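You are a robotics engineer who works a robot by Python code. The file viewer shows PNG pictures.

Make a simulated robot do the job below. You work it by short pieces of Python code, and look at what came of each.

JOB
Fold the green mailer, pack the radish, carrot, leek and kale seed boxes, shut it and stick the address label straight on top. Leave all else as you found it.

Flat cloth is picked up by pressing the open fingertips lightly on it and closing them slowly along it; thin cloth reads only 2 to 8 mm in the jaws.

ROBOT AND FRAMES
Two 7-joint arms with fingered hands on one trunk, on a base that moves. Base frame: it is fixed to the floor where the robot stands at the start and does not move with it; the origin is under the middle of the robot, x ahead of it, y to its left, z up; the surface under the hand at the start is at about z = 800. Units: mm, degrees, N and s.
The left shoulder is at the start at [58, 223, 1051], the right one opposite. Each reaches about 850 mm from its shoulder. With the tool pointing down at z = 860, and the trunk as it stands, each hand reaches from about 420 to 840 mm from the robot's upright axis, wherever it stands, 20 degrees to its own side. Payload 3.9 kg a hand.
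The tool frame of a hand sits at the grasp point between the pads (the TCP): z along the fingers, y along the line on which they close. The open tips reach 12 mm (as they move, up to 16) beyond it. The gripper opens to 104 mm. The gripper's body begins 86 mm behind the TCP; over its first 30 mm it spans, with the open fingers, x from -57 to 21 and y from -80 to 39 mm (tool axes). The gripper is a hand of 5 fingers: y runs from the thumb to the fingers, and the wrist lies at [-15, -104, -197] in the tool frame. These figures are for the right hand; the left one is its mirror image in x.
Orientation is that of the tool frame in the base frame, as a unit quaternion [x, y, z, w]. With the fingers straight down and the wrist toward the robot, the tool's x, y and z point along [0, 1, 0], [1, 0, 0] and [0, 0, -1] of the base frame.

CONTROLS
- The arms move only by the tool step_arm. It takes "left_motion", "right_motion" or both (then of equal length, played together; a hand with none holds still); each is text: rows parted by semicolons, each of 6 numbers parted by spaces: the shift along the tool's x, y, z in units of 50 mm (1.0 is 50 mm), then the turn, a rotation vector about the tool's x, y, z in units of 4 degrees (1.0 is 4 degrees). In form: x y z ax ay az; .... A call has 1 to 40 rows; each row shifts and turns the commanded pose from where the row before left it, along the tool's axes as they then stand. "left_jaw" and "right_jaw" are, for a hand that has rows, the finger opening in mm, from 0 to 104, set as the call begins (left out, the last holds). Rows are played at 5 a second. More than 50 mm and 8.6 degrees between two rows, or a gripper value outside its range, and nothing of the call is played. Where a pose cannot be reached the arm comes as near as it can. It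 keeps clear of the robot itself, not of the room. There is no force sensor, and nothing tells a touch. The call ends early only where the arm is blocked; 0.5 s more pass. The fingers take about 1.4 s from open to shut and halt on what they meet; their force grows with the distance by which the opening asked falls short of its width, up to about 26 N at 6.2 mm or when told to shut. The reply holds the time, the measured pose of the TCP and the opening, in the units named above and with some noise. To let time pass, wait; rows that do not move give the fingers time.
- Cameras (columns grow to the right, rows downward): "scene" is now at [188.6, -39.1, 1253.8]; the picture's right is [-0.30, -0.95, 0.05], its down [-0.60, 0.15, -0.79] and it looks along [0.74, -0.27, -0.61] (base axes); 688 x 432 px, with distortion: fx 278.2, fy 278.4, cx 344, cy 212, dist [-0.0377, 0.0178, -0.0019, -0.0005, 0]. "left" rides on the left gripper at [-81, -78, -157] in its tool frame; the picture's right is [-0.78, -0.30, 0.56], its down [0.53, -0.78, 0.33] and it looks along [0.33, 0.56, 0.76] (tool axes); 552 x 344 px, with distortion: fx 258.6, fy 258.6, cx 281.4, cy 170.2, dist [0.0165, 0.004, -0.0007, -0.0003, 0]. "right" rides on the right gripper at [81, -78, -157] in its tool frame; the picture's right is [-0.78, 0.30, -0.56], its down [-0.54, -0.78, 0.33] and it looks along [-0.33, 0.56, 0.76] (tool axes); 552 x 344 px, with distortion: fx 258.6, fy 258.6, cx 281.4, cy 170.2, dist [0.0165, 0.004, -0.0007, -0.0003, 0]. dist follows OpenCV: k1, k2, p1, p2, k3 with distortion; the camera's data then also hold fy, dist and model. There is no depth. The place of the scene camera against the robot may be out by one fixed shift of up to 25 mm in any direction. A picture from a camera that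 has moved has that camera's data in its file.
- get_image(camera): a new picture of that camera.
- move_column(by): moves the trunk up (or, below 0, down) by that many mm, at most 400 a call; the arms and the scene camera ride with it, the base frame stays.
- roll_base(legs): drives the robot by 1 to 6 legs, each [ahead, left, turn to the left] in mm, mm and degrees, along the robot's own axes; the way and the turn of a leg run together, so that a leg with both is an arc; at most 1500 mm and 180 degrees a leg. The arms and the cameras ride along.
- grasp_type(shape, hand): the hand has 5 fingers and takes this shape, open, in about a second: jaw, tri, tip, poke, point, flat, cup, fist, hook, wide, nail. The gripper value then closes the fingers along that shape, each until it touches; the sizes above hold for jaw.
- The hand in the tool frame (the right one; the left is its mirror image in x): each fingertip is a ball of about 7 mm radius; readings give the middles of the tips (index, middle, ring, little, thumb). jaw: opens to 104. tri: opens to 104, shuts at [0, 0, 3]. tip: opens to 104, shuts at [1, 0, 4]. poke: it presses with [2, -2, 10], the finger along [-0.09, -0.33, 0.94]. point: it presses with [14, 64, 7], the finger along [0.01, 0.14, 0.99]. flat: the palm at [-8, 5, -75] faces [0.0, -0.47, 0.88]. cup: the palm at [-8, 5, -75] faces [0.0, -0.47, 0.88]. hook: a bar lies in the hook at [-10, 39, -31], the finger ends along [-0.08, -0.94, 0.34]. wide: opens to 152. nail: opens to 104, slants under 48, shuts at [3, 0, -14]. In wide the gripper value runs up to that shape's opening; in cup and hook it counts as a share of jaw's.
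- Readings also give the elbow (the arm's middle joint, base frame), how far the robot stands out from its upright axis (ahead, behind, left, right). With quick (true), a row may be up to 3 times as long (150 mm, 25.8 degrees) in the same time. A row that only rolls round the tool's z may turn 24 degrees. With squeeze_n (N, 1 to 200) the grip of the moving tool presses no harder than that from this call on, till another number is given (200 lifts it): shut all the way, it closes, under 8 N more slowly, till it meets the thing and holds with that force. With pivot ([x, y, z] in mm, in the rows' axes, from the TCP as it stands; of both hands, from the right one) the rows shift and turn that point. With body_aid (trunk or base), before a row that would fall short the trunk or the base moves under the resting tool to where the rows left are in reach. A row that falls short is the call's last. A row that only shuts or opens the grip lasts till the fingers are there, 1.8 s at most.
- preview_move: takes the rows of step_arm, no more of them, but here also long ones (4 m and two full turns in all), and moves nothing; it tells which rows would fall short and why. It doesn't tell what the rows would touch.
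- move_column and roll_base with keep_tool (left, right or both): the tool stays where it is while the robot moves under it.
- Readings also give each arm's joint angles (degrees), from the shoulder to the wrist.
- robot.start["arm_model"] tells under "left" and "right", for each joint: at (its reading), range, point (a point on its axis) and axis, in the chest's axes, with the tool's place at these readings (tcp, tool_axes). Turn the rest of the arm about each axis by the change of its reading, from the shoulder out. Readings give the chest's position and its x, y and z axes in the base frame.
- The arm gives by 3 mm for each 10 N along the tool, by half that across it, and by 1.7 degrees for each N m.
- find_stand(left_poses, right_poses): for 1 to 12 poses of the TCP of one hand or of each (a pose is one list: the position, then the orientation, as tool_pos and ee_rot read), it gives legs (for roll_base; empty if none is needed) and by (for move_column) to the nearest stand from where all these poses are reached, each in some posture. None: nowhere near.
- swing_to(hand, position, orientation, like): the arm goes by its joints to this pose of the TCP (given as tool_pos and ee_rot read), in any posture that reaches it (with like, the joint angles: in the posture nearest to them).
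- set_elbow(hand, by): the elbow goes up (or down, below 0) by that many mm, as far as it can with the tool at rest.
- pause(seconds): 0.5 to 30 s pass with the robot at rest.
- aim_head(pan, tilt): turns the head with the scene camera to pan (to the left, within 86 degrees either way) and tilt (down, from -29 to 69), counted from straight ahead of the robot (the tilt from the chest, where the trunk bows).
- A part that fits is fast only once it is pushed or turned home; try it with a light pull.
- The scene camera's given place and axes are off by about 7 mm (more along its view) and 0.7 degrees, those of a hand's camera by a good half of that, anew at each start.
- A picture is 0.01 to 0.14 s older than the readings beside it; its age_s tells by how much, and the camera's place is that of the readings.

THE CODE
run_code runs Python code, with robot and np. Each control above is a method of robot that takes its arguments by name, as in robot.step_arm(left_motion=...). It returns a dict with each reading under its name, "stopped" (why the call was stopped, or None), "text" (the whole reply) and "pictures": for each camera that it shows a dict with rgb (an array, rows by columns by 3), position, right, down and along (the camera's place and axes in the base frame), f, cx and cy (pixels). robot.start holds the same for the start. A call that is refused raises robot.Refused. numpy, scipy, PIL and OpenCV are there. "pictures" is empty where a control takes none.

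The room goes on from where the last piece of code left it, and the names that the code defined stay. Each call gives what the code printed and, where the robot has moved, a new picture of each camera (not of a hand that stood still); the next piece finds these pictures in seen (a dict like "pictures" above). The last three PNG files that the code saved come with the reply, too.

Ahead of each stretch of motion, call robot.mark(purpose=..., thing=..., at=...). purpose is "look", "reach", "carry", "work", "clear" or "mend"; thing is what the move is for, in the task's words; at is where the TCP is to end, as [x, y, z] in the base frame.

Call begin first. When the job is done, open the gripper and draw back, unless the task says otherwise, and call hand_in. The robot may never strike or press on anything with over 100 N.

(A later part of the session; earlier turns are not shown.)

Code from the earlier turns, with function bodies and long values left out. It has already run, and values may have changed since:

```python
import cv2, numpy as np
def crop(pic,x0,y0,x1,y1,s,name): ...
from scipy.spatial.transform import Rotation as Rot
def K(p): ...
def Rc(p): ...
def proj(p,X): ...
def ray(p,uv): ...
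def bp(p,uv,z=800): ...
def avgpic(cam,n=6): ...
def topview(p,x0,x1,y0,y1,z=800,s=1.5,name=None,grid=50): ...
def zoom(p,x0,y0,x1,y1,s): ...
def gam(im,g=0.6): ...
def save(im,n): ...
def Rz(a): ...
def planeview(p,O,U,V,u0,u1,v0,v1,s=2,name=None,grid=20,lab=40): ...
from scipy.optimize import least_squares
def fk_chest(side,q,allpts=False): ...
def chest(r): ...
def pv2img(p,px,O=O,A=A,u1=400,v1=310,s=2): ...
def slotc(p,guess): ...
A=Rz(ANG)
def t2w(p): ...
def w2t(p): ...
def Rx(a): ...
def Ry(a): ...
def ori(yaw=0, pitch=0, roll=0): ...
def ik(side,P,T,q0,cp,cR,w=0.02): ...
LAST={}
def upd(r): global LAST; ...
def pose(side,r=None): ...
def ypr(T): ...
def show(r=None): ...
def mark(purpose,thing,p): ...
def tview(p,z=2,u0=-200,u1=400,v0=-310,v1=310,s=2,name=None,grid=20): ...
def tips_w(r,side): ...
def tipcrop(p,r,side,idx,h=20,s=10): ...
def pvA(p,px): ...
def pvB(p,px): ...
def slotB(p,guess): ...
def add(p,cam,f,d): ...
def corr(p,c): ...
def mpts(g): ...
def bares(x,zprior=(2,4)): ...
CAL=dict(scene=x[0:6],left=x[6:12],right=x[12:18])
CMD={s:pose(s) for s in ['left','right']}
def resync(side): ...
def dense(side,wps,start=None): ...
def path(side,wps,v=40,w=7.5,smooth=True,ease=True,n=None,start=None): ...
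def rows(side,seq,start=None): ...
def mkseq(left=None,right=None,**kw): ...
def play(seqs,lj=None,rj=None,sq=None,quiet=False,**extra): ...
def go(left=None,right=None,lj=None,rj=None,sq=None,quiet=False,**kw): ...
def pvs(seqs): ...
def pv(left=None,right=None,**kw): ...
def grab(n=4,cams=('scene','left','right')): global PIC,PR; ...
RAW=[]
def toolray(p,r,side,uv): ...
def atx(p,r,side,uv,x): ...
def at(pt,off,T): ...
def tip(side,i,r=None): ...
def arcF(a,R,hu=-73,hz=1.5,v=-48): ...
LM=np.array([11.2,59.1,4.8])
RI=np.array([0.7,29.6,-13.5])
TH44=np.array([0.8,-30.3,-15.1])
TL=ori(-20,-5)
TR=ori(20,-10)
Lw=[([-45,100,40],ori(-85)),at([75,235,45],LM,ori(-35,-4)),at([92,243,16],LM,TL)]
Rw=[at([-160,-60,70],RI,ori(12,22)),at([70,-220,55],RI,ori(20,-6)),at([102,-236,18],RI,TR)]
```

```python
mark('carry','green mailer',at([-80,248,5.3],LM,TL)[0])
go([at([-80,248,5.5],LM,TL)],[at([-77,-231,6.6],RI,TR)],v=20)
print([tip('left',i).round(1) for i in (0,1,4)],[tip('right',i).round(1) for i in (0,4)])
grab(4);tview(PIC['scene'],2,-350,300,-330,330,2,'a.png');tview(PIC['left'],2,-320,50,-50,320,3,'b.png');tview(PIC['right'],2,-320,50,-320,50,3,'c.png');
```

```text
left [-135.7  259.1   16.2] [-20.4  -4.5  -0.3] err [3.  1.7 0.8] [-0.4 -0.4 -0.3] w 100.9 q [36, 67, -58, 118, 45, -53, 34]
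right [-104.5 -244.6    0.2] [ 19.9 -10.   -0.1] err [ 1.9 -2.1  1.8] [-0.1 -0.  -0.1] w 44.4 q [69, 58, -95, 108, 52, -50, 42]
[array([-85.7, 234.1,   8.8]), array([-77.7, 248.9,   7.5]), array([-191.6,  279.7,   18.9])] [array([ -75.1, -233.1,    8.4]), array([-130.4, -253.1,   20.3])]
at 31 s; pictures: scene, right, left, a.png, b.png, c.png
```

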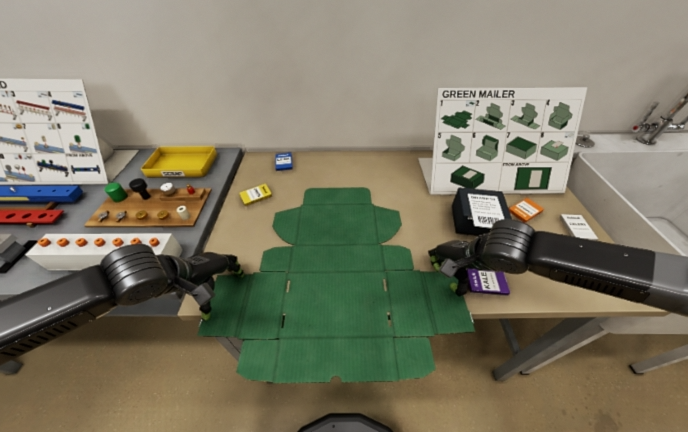

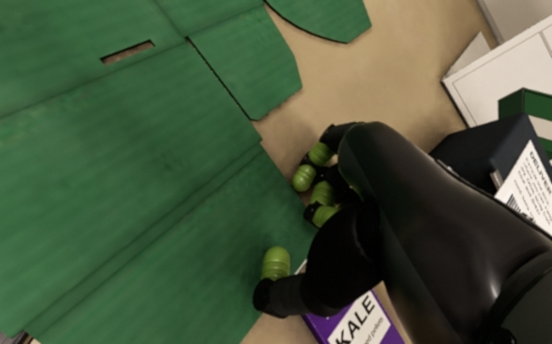

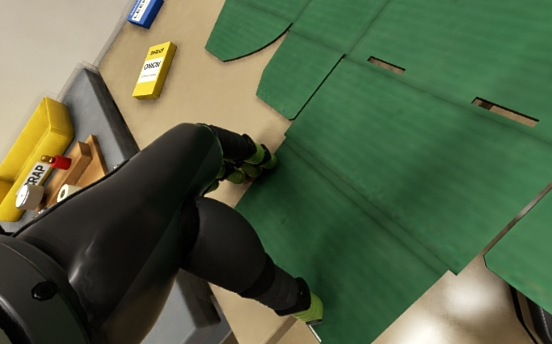

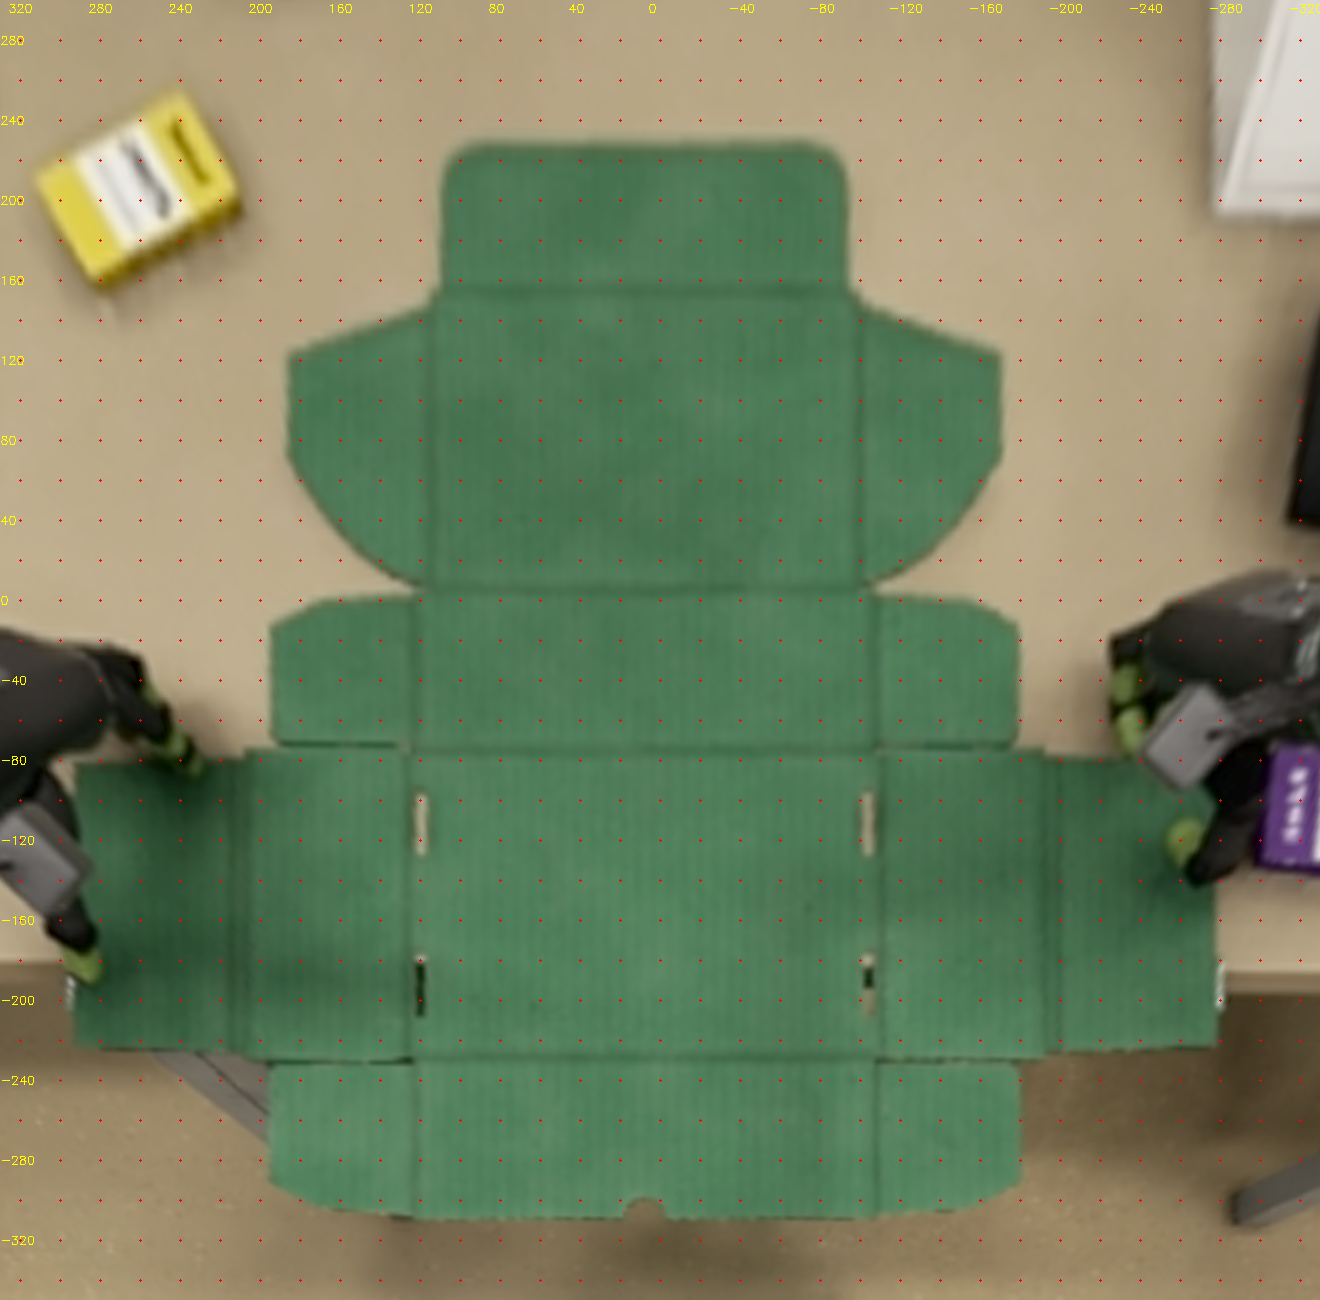

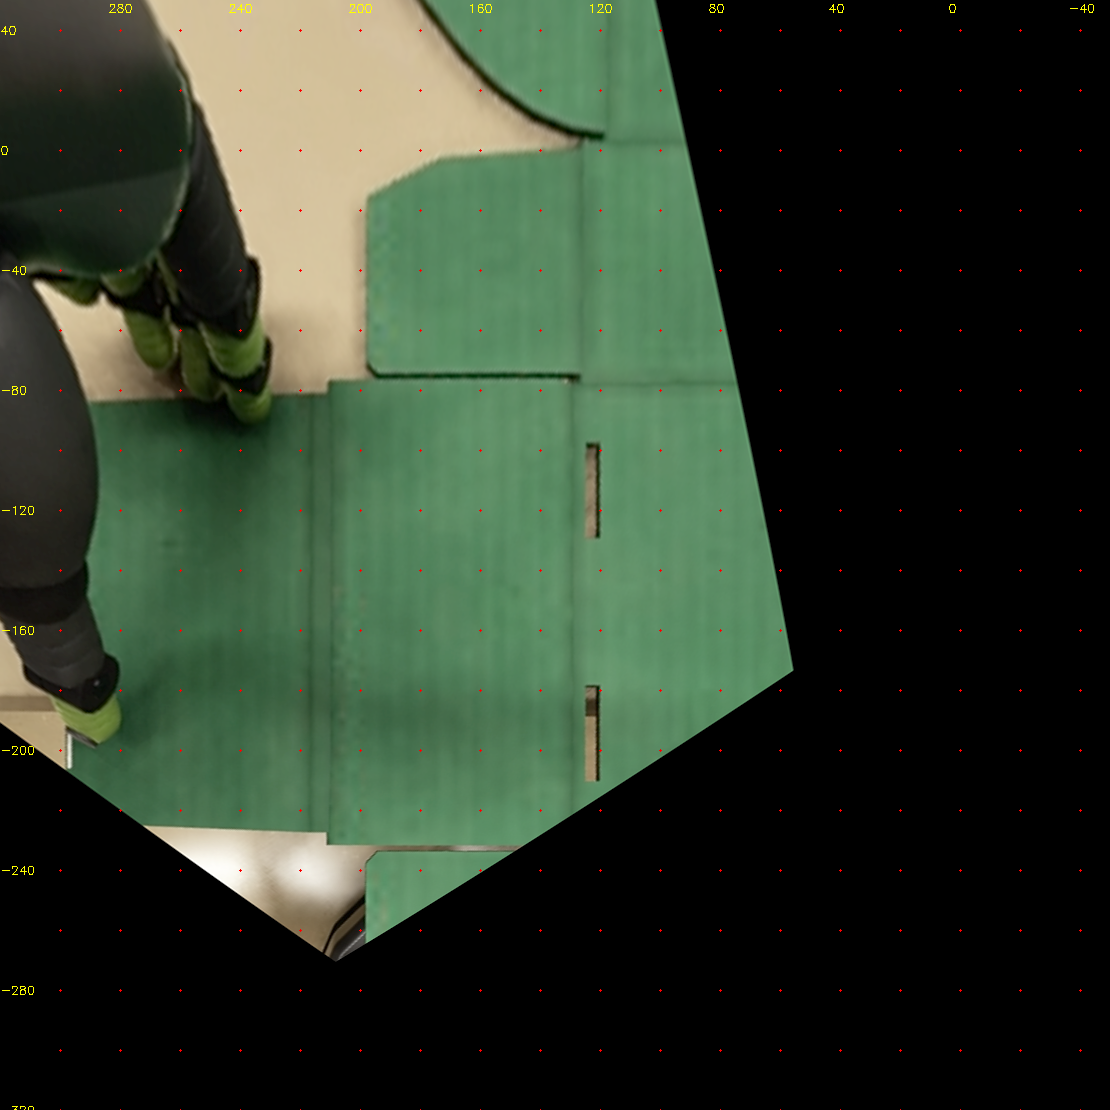

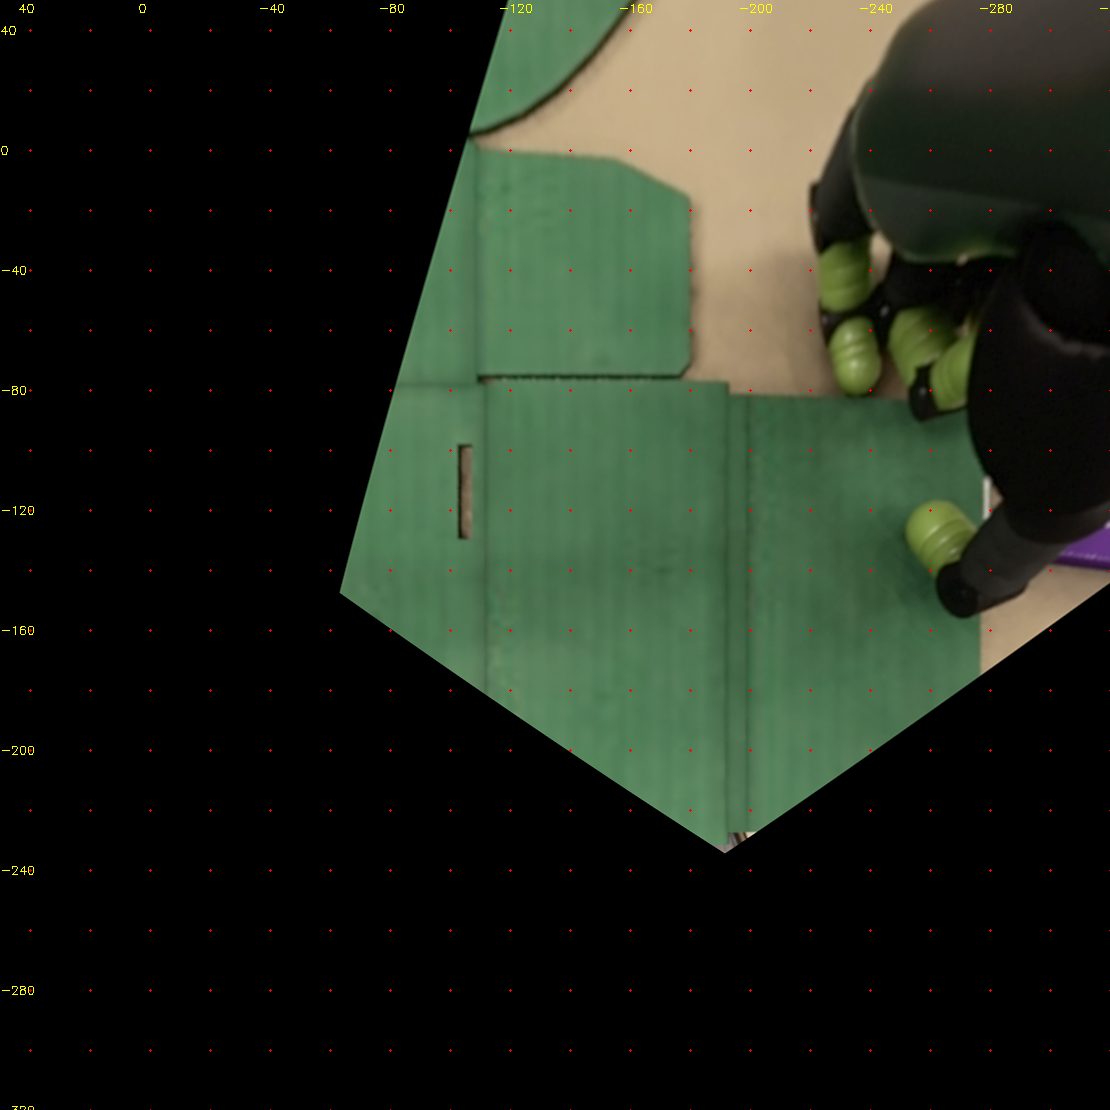

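```python
BOX=[-154.,8.8,0.]
def B(p): return np.array([BOX[0],BOX[1],0])+Rz(BOX[2])@np.array(p,float)
def iB(p): return Rz(BOX[2]).T@(np.array(p,float)-[BOX[0],BOX[1],0])
def oB(yaw=0,pitch=0,roll=0): return ori(yaw+BOX[2],pitch,roll)
TF=oB(45,32)
Lw=[(CMD['left'][0]+[0,-8,25],None),(B([15,130,45]),oB(-75)),(B([12,75,24]),oB(-90))]
Rw=[(CMD['right'][0]+[0,0,28],None),at(B([-110,-150,55]),TH44,oB(35,15)),at(B([-172,-75,22]),TH44,oB(45,30)),at(B([-174,-70,-13]),TH44,TF)]
pv(Lw,Rw)
def fw(a,r,v=-70,d=9.5): 
    a=np.radians(a);return B([-77.3-r*np.cos(a)-d*np.sin(a),v,1+r*np.sin(a)-d*np.cos(a)])
arc=[at(B([-149,-70,-13]),TH44,TF)]+[at(fw(a,71-5*min(a,45)/45),TH44,TF) for a in range(0,101,10)]
pv(Lw,Rw+arc)
```

```text
12 rows: every row is in reach
left fingertips at the last pose, as now bent (base frame): [[495.0, -8.0, 822.0], [510.0, -15.0, 821.0], [526.0, -21.0, 824.0], [541.0, -20.0, 843.0], [536.0, 101.0, 822.0]]
right fingertips at the last pose, as now bent (base frame): [[340.0, -15.0, 817.0], [304.0, -45.0, 828.0], [305.0, -62.0, 833.0], [307.0, -75.0, 839.0], [295.0, -38.0, 787.0]]
15 rows: every row is in reach
left fingertips at the last pose, as now bent (base frame): [[495.0, -7.0, 822.0], [510.0, -15.0, 821.0], [526.0, -21.0, 824.0], [541.0, -20.0, 843.0], [536.0, 101.0, 822.0]]
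right fingertips at the last pose, as now bent (base frame): [[434.0, -45.0, 898.0], [398.0, -74.0, 908.0], [399.0, -92.0, 914.0], [401.0, -104.0, 919.0], [389.0, -68.0, 867.0]]
at 31 s; pictures: scene
```

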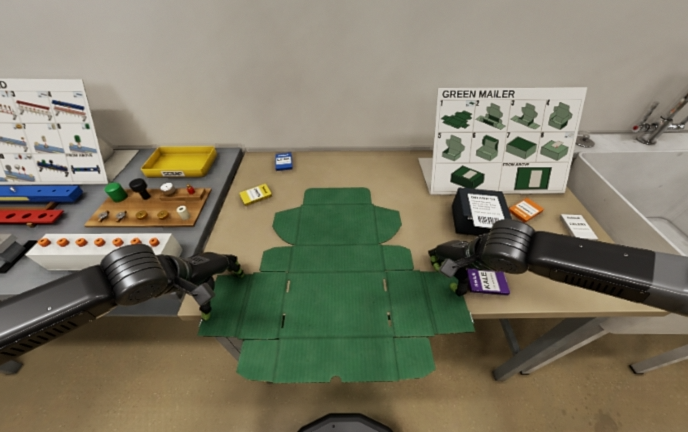

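```python
Lw=[(CMD['left'][0]+[3,-4,25],None),(B([15,130,45]),oB(-75)),(B([12,75,24]),oB(-90)),(B([12,75,17]),oB(-90))]
Rw[0]=(CMD['right'][0]+[3,0,28],None)
mark('reach','green mailer front wall',Rw[-1][0])
go(Lw,Rw,v=35)
go([(B([12,75,11]),None)],None,v=4)
print(iB(tip('right',4)),iB(tip('right',0)),iB(tip('left',1)));show()
```

```text
left [-140.8   84.9   16. ] [-89.7  -0.    0. ] err [ 1.2  1.1 -1. ] [0.  0.  0.3] w 103.7 q [51, 42, -68, 101, 85, -60, -43]
right [-303.   -38.8  -10.5] [45.4 31.7 -0.4] err [ 0.6 -0.9 -0.8] [-0.4 -0.1  0.2] w 44.7 q [24, 52, -95, 130, -53, -42, 86]
left [-140.9   84.6   12.7] [-89.7   0.7   0.2] err [1.1 0.8 1.7] [-0.7 -0.2  0.3] w 103.4 q [51, 42, -68, 100, 85, -59, -44]
[-172.99797055  -70.45531654  -13.37092949] [-136.52105468  -33.66118939   16.73233971] [24.20131461 16.78951539  8.82325654]
left [-140.9   84.6   12.7] [-89.7   0.7   0.2] jaw 103.4 q [51, 42, -68, 100, 85, -59, -44] elb [-321.  425.  227.]
right [-302.7  -38.3  -10.3] [45.4 31.7 -0.3] nail 44.7 q [24, 52, -95, 130, -53, -42, 86] elb [-442. -475.  189.]
at 36 s; pictures: scene, right, left
```

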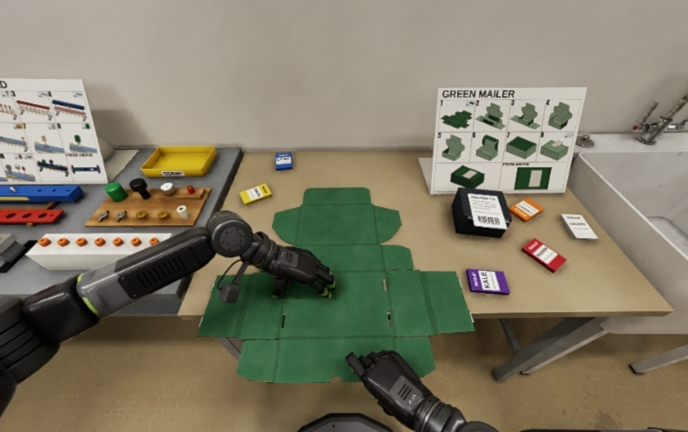

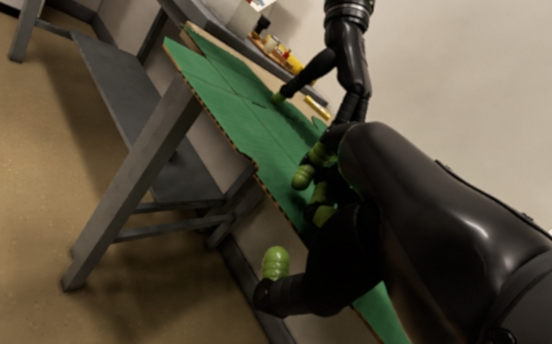

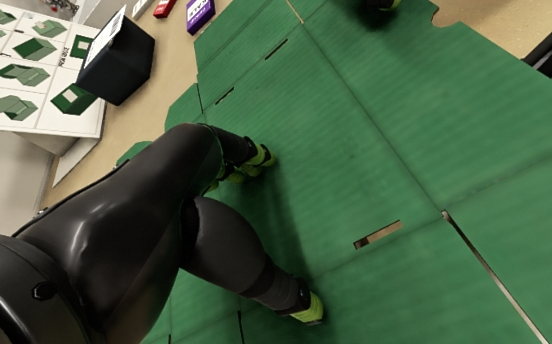

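```python
arc=[at(B([-149,-70,-13]),TH44,TF)]+[at(fw(a,71-5*min(a,45)/45),TH44,TF) for a in range(0,101,10)]
mark('work','green mailer front wall',arc[-1][0])
go(None,arc,v=12)
print(iB(tip('right',4)),LAST['right_fingertips'][4]);show()
# box model for overlays
def panels(a):
    # a: dict of fold angles; returns name -> polygon in box frame (mid-plane)
    g=lambda k:a.get(k,0.)
    out={};z0=np.array([0,0,1.5])
    def child(F,p,axis,ang):
        R,t=F;Rr=Rot.from_rotvec(np.array(axis,float)*np.radians(ang)).as_matrix();p=np.array([p[0],p[1],0.]);return (R@Rr,R@(p-Rr@p)+t)
    def add(n,F,pts): out[n]=np.c_[np.array(pts,float),np.zeros(len(pts))]@F[0].T+F[1];FR[n]=F
    F0=child((np.eye(3),z0),(a.get('tu',-30),0),(0,-1,0),g('tilt'))
    add('base',F0,[(-76.5,-118),(-76.5,118),(76.5,118),(76.5,-118)])
    Ff=child(F0,(-76.5,0),(0,1,0),g('F'));add('F',Ff,[(-76.5,-115.4),(-157,-115.4),(-157,-11),(-147,0),(-157,11),(-157,115.4),(-76.5,115.4)])
    Fb=child(F0,(76.5,0),(0,-1,0),g('K'));add('K',Fb,[(76.5,-116.5),(157,-116.5),(157,116.5),(76.5,116.5)])
    Fl=child(Fb,(157,0),(0,-1,0),g('L'));add('L',Fl,[(157,-107),(306.5,-107),(306.5,107),(157,107)])
    Ft=child(Fl,(306.5,0),(0,-1,0),g('T'));add('T',Ft,[(306.5,-101),(366,-101),(376,-96),(380,-86),(380,86),(376,96),(366,101),(306.5,101)])
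    for s,n in ((1,'l'),(-1,'r')):
        ax=(s,0,0)
        add('eF'+n,child(Ff,(0,s*116),ax,g('eF'+n)),[(-79,s*116),(-79,s*187),(-139,s*187),(-152,s*163),(-154,s*116)])
        add('eK'+n,child(Fb,(0,s*116.5),ax,g('eK'+n)),[(79,s*116.5),(79,s*188),(139,s*188),(152,s*163),(154,s*116.5)])
        add('f'+n,child(Fl,(0,s*107),ax,g('f'+n)),[(159.5,s*107),(168,s*129),(183,s*149),(203,s*166),(223,s*178),(276,s*178),(299,s*107)])
        Fs=child(F0,(0,s*119.5),ax,g('S'+n));add('S'+n,Fs,[(-77.3,s*119.5),(-77.3,s*200.5),(77.3,s*200.5),(77.3,s*119.5)])
        Fg=child(Fs,(0,s*200.5),ax,g('G'+n));add('G'+n,Fg,[(-73.3,s*200.5),(-73.3,s*207),(73.3,s*207),(73.3,s*200.5)])
        Fi=child(Fg,(0,s*207),ax,g('I'+n));add('I'+n,Fi,[(-73.3,s*207),(-70.6,s*285.5),(-53,s*285.5),(-53,s*289),(-27,s*289),(-27,s*285.5),(27,s*285.5),(27,s*289),(53,s*289),(53,s*285.5),(70.6,s*285.5),(73.3,s*207)])
        for k in (1,-1): add('slot%s%d'%(n,k),F0,[(k*24,s*109),(k*56,s*109),(k*56,s*114),(k*24,s*114)])
    return out
FR={}
def B2w(P): return t2w(np.array([BOX[0],BOX[1],0])+np.array(P,float)@Rz(BOX[2]).T)
def overlay(p,a,box=None,s=2,names=None,col=(255,0,255),g=.7):
    x0,y0,x1,y1=box or (0,0,p['rgb'].shape[1],p['rgb'].shape[0])
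    im=np.ascontiguousarray(gam(zoom(p,x0,y0,x1,y1,s),g))
    if a is None: return im
    for n,P in panels(a).items():
        if names and n not in names: continue
        Q=np.vstack([np.linspace(P[i],P[(i+1)%len(P)],8) for i in range(len(P))]);W=B2w(Q)
        c=(W-p['position'])@Rc(p).T;ok=(c[:,2]>20)&(np.hypot(c[:,0],c[:,1])<1.7*c[:,2])
        uv=(proj(p,W)-[x0,y0]+.5)*s-.5
        for i in range(len(Q)-1):
            if ok[i] and ok[i+1]: cv2.line(im,tuple(int(v*16) for v in uv[i]),tuple(int(v*16) for v in uv[i+1]),col,1,cv2.LINE_AA,4)
    return im
def ov(a,sbox=(180,130,500,410),ss=4,names=None):
    save(overlay(PIC['scene'],a,sbox,ss,names),'a.png');save(overlay(PIC['left'],a,None,2.5,names),'b.png');save(overlay(PIC['right'],a,None,2.5,names),'c.png')
grab(3);ov(dict(F=100))
```

```text
right [-204.5  -37.1   72.4] [45.2 31.7 -0.3] err [0.3 0.9 1.5] [-0.4  0.1  0. ] w 44.5 q [46, 53, -92, 134, -22, -40, 76]
[-73.59147961 -69.12695115  69.90490915] [-0.1, -29.2, -15.1]
left [-138.1   83.6   13.4] [-89.7   1.    0.3] jaw 103.7 q [51, 42, -68, 100, 85, -59, -44] elb [-321.  424.  229.]
right [-204.5  -37.1   72.4] [45.2 31.7 -0.3] nail 44.5 q [46, 53, -92, 134, -22, -40, 76] elb [-378. -479.  242.]
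at 39 s; pictures: scene, right, a.png, b.png, c.png
```

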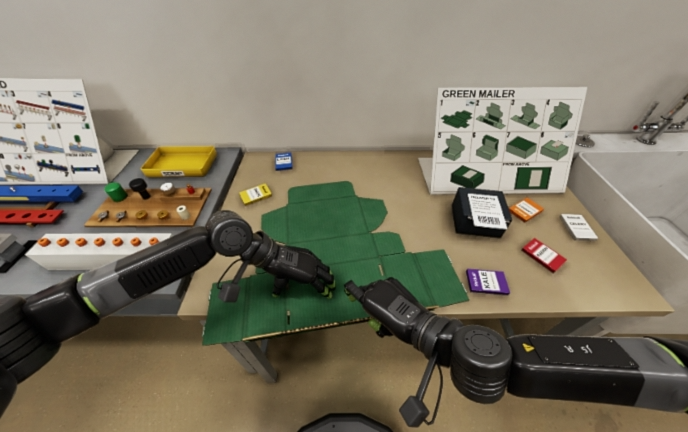

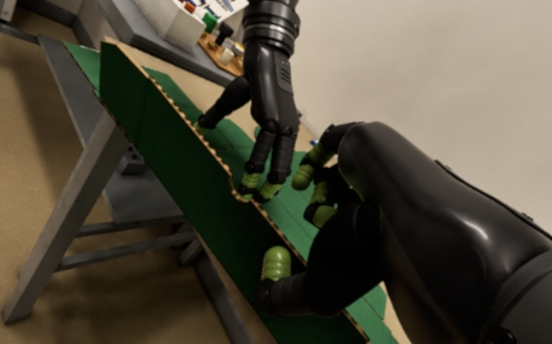

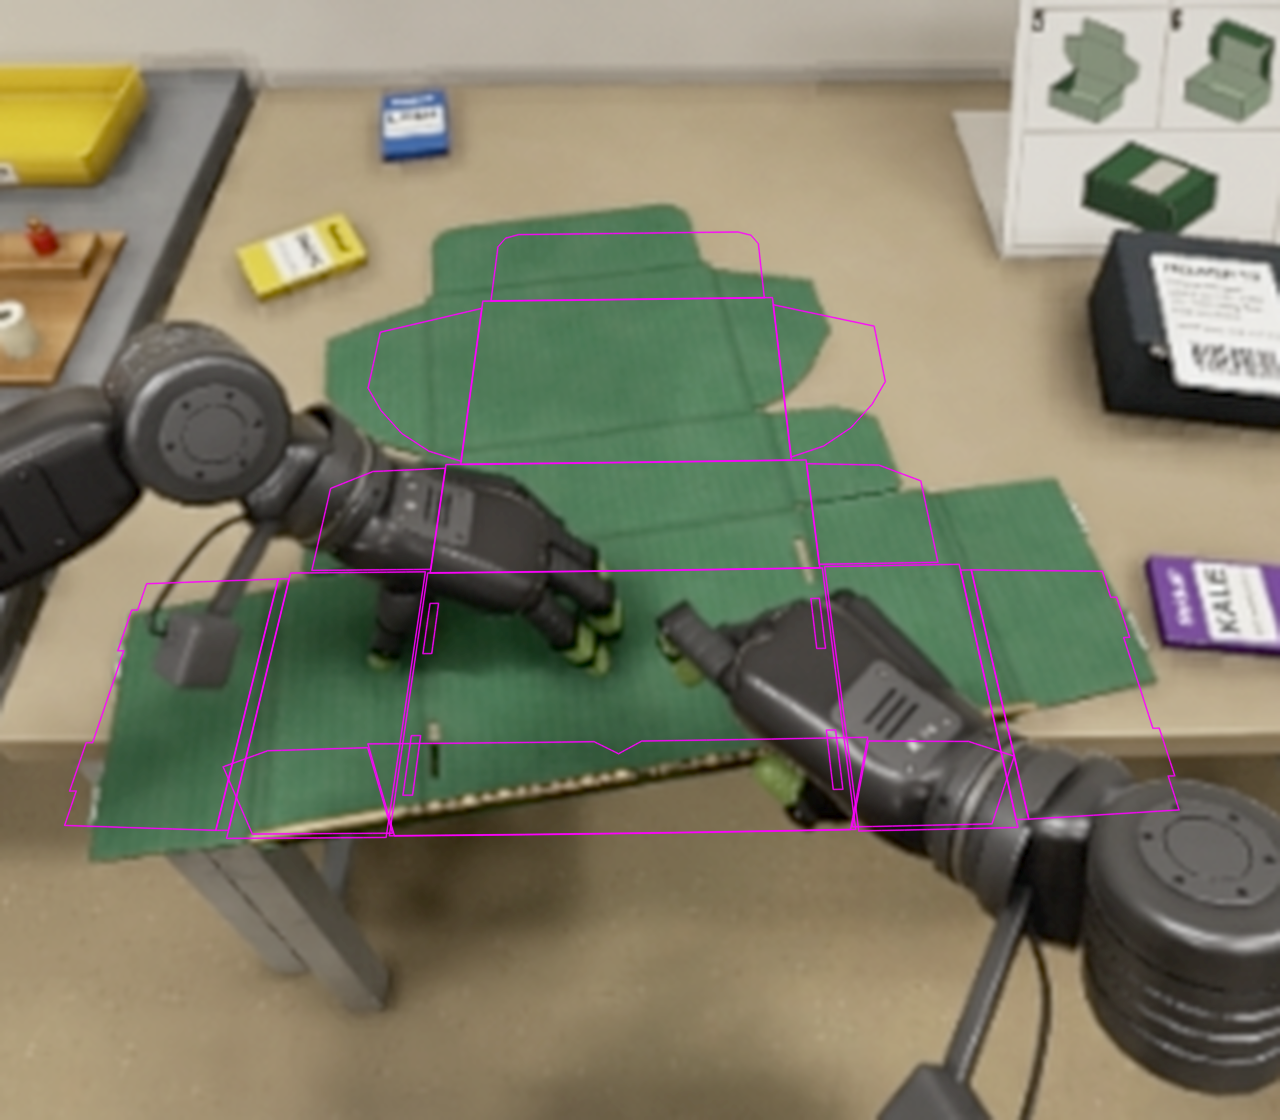

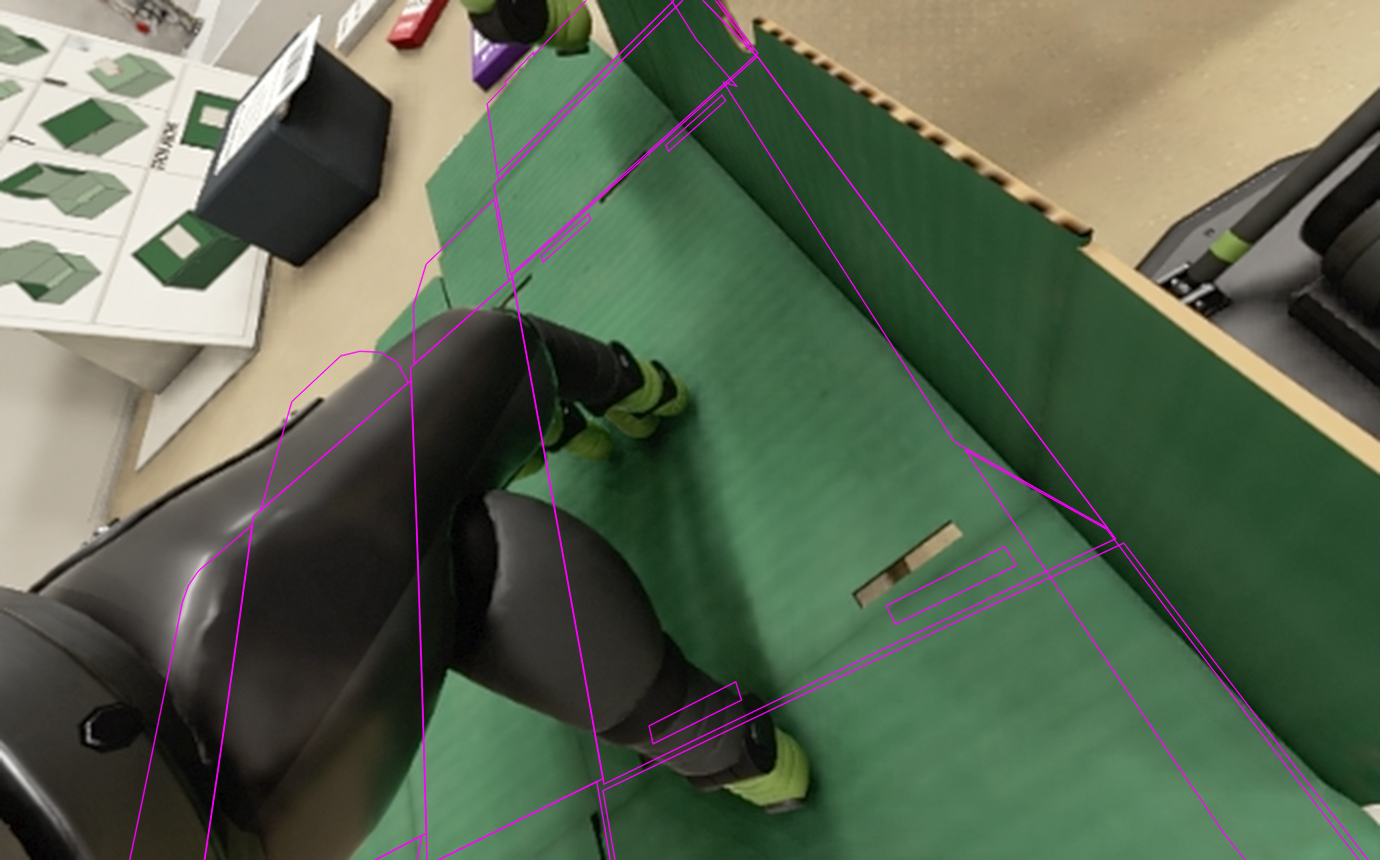

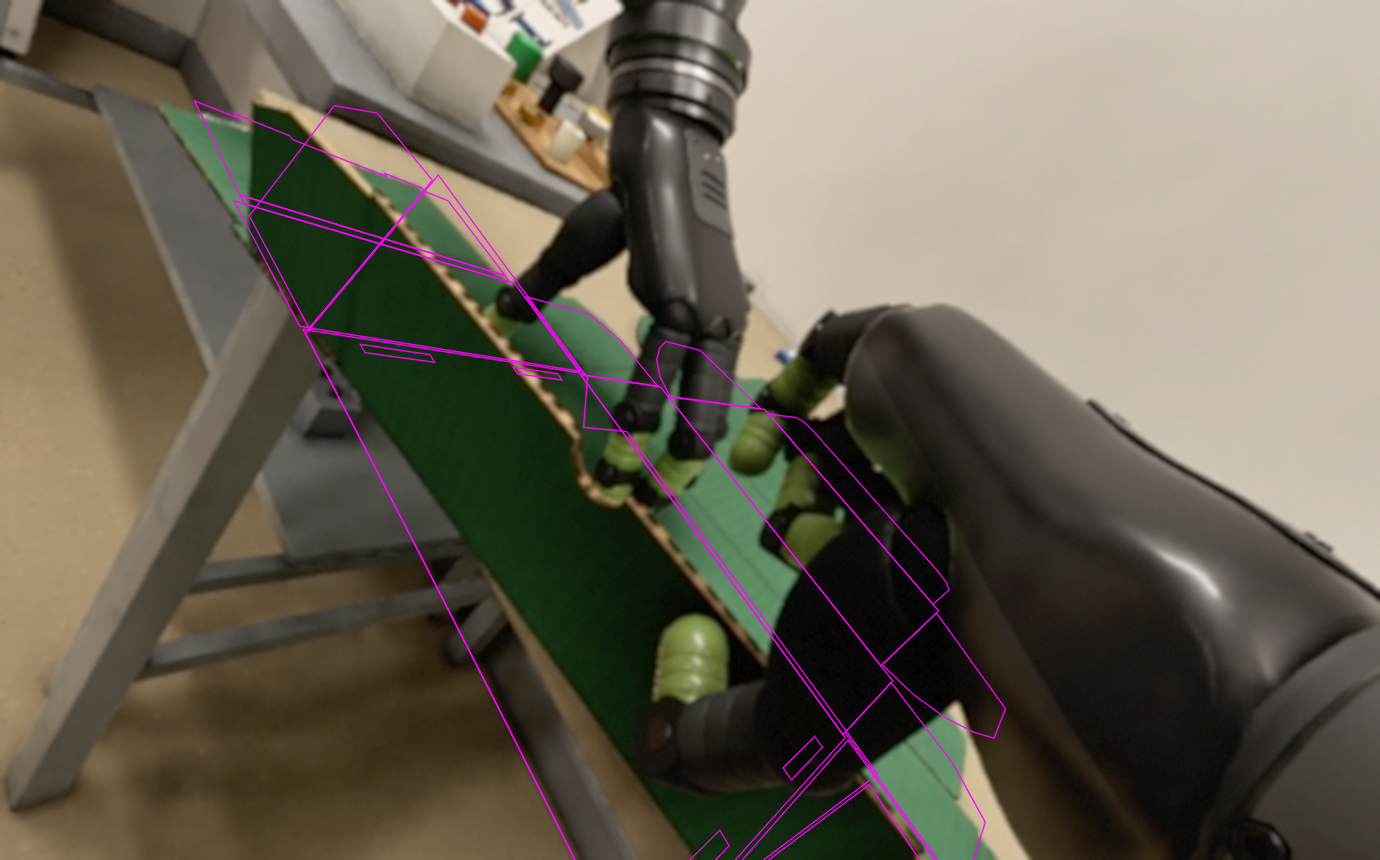

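```python
SH=np.array([-2.3,0.7,0])@A.T
def grab(n=3,cams=('scene','left','right')):
    global PIC,PR
    PIC={c:corr(avgpic(c,n),CAL[c]) for c in cams}
    if 'scene' in PIC: PIC['scene']['position']=PIC['scene']['position']+SH
    RAW.append((dict(PIC),LAST));PR=LAST
    return PIC
PIC['scene']['position']=PIC['scene']['position']+SH
def px(pt,box=(0,0),s=2.5): return (np.array(pt,float)+.5)/s-.5+np.array(box[:2])
def fit(obs,a,free,setbox=True):
    # obs: (cam,panel,(u,v) on flat blank,pixel)
    b0=list(BOX);keys=['u','v','a'];x0=[b0[keys.index(k)] if k in keys else a.get(k,0.) for k in free]
    def f(x):
        aa=dict(a)
        for k,v in zip(free,x):
            if k in keys: BOX[keys.index(k)]=float(v)
            else: aa[k]=float(v)
        panels(aa);res=[]
        for cam,pn,pt,uv in obs:
            R,t=FR[pn];X=R@np.r_[pt,0]+t;res+=list(proj(PIC[cam],B2w(X[None]))[0]-uv)
        f.aa=aa
        return np.array(res)
    r=least_squares(f,x0,loss='soft_l1',f_scale=1.5);f(r.x)
    print(dict(zip(free,r.x.round(1).tolist())),'res',r.fun.round(1))
    if not setbox: BOX[:]=b0
    return f.aa
sb=(180,130,500,410)
Sx=lambda x,y:px((x,y),sb,4)
Hx=lambda x,y:px((x,y))
obs=[('scene','Ir',(70.6,-285.5),Sx(1057,479)),('scene','Ir',(-70.6,-285.5),Sx(1156,682)),('scene','Il',(-70.6,285.5),Sx(90,859)),('scene','base',(40,-111.5),Sx(803,558)),('scene','base',(-40,111.5),Sx(435,749)),
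('scene','fl',(276,178),Sx(327,340)),('scene','fr',(276,-178),Sx(812,281)),('left','base',(-40,111.5),Hx(907,564)),('left','F',(-157,115.4),Hx(1090,234)),('left','F',(-157,11),Hx(757,20))]
ANGS=fit(obs,dict(F=70),['u','v','a','F'])
print(iB(tip('right',4)),[iB(tip('left',i)).round(1) for i in (0,1,4)])
ov(ANGS)
```

```text
{'u': -131.1, 'v': 7.2, 'a': 8.6, 'F': 73.6} res [-0.6  0.2 -0.1  0.5 -1.4 -0.1 -0.2  0.7 -0.8 -0.4  0.2 -0.8 -0.5 -0.4 -0.2  0.9 -0.1 -0.3 -1.1 -3.2]
[-105.49120386  -52.35220822   69.90490915] [array([-10. ,  19.6,  11.5]), array([ 4.3, 17.4,  9.9]), array([ 12.9, 135.6,  10.5])]
at 39 s; pictures: a.png, b.png, c.png
```

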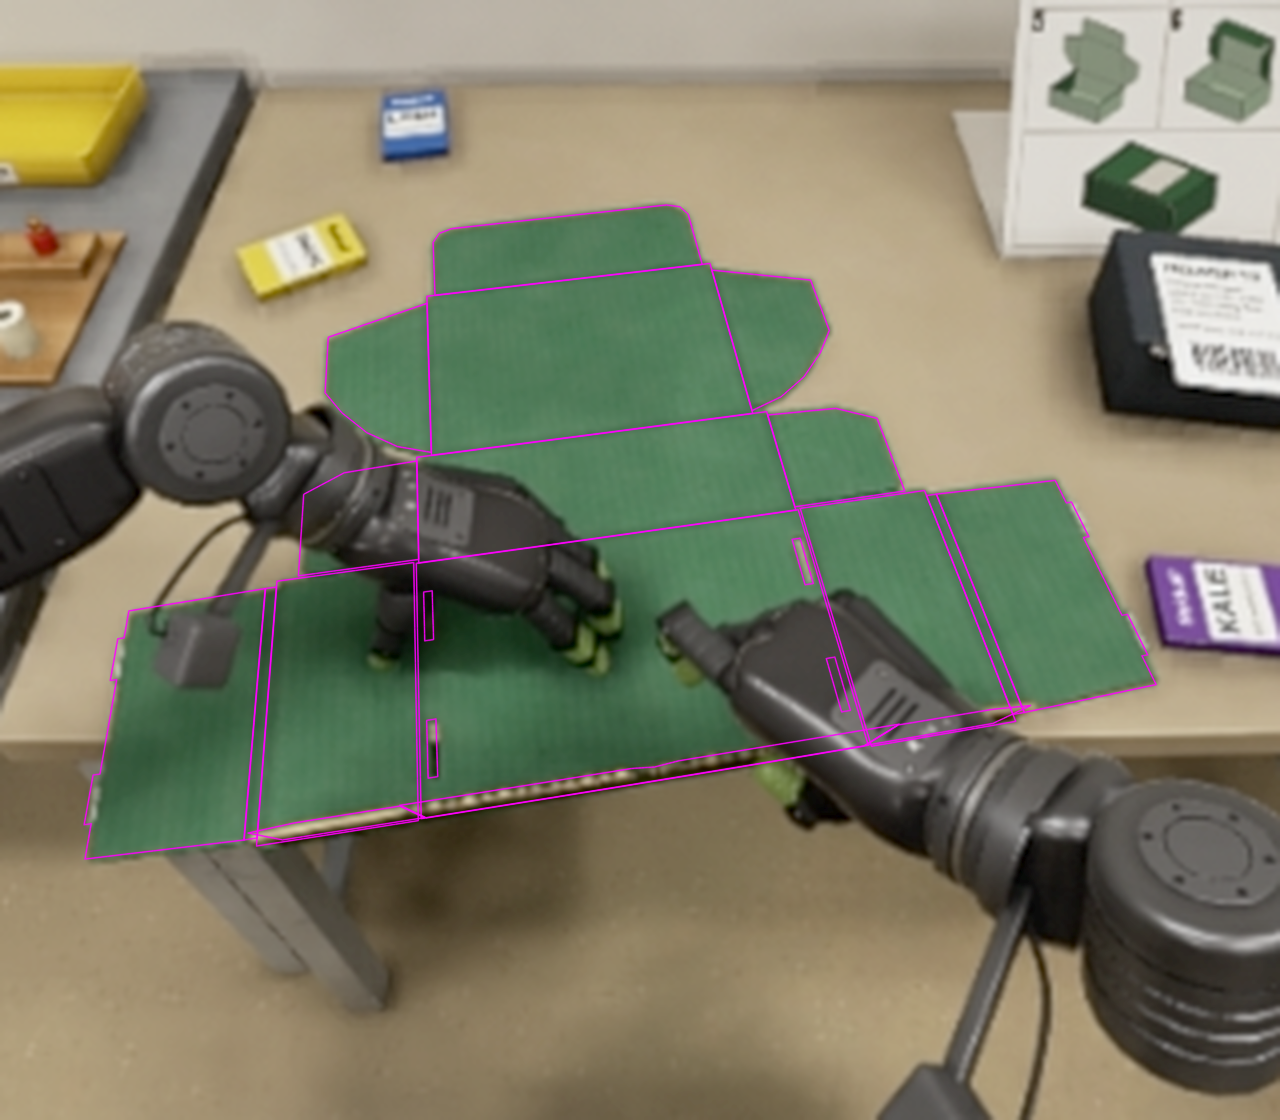

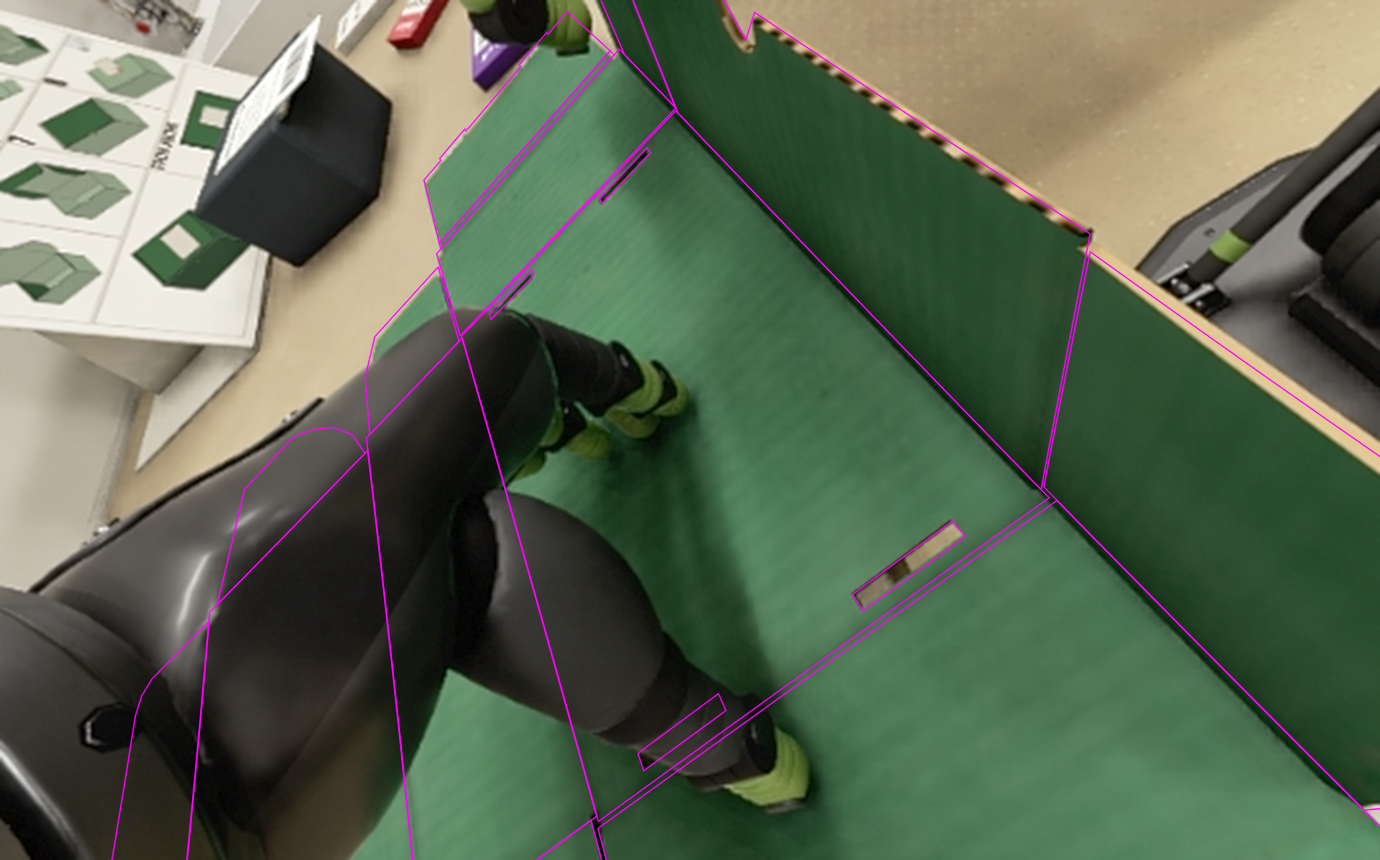

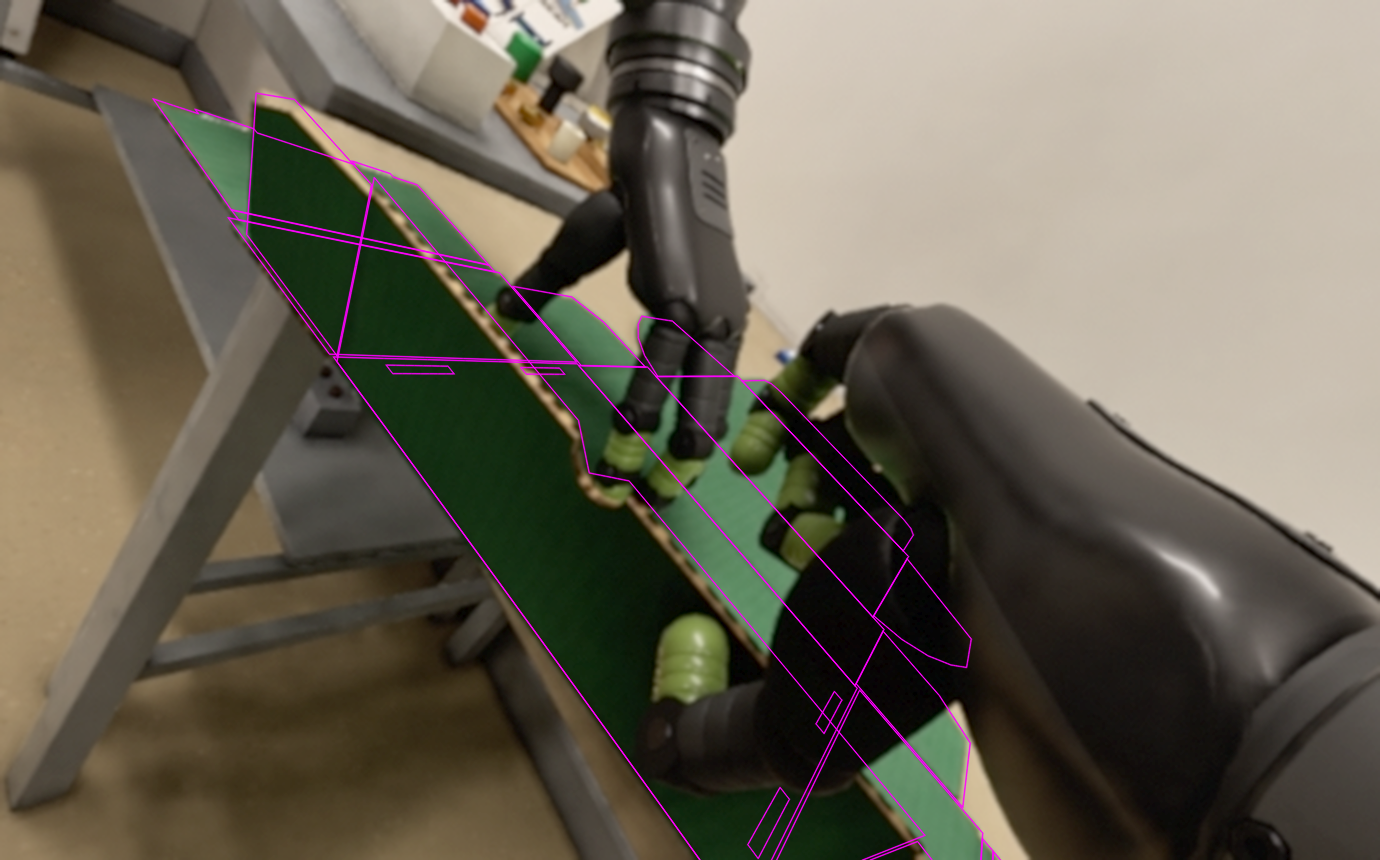

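```python
mark('work','green mailer front wall',at(fw(110,66,-48),TH44,TF)[0])
P,T=CMD['left'];go([(P+[0,0,-3.8],T)],None,v=4)
go(None,[at(fw(a,68,-50),TH44,TF) for a in (80,90,100,110)],v=10)
print(iB(tip('right',4)),LAST['right_fingertips'][4]);show()
grab();ov(dict(F=110))
```

```text
left [-139.4   83.    13.4] [-90.1   1.3   0.4] err [ 2.6 -0.8  6.2] [-1.3 -0.4 -0. ] w 103.0 q [51, 42, -68, 100, 86, -58, -45]
right [-162.5  -28.    72.6] [45.2 31.8 -0.4] err [-1.   0.4  1.2] [-0.4 -0.1  0. ] w 44.6 q [51, 50, -90, 127, -15, -36, 74]
[-63.74688676 -49.16032551  69.42225993] [1.0, -30.1, -14.9]
left [-138.3   84.1   12.8] [-89.7   1.3   0.4] jaw 104.1 q [51, 42, -68, 100, 85, -58, -45] elb [-321.  422.  229.]
right [-162.5  -28.    72.6] [45.2 31.8 -0.4] nail 44.6 q [51, 50, -90, 127, -15, -36, 74] elb [-353. -464.  241.]
at 42 s; pictures: scene, right, a.png, b.png, c.png
```

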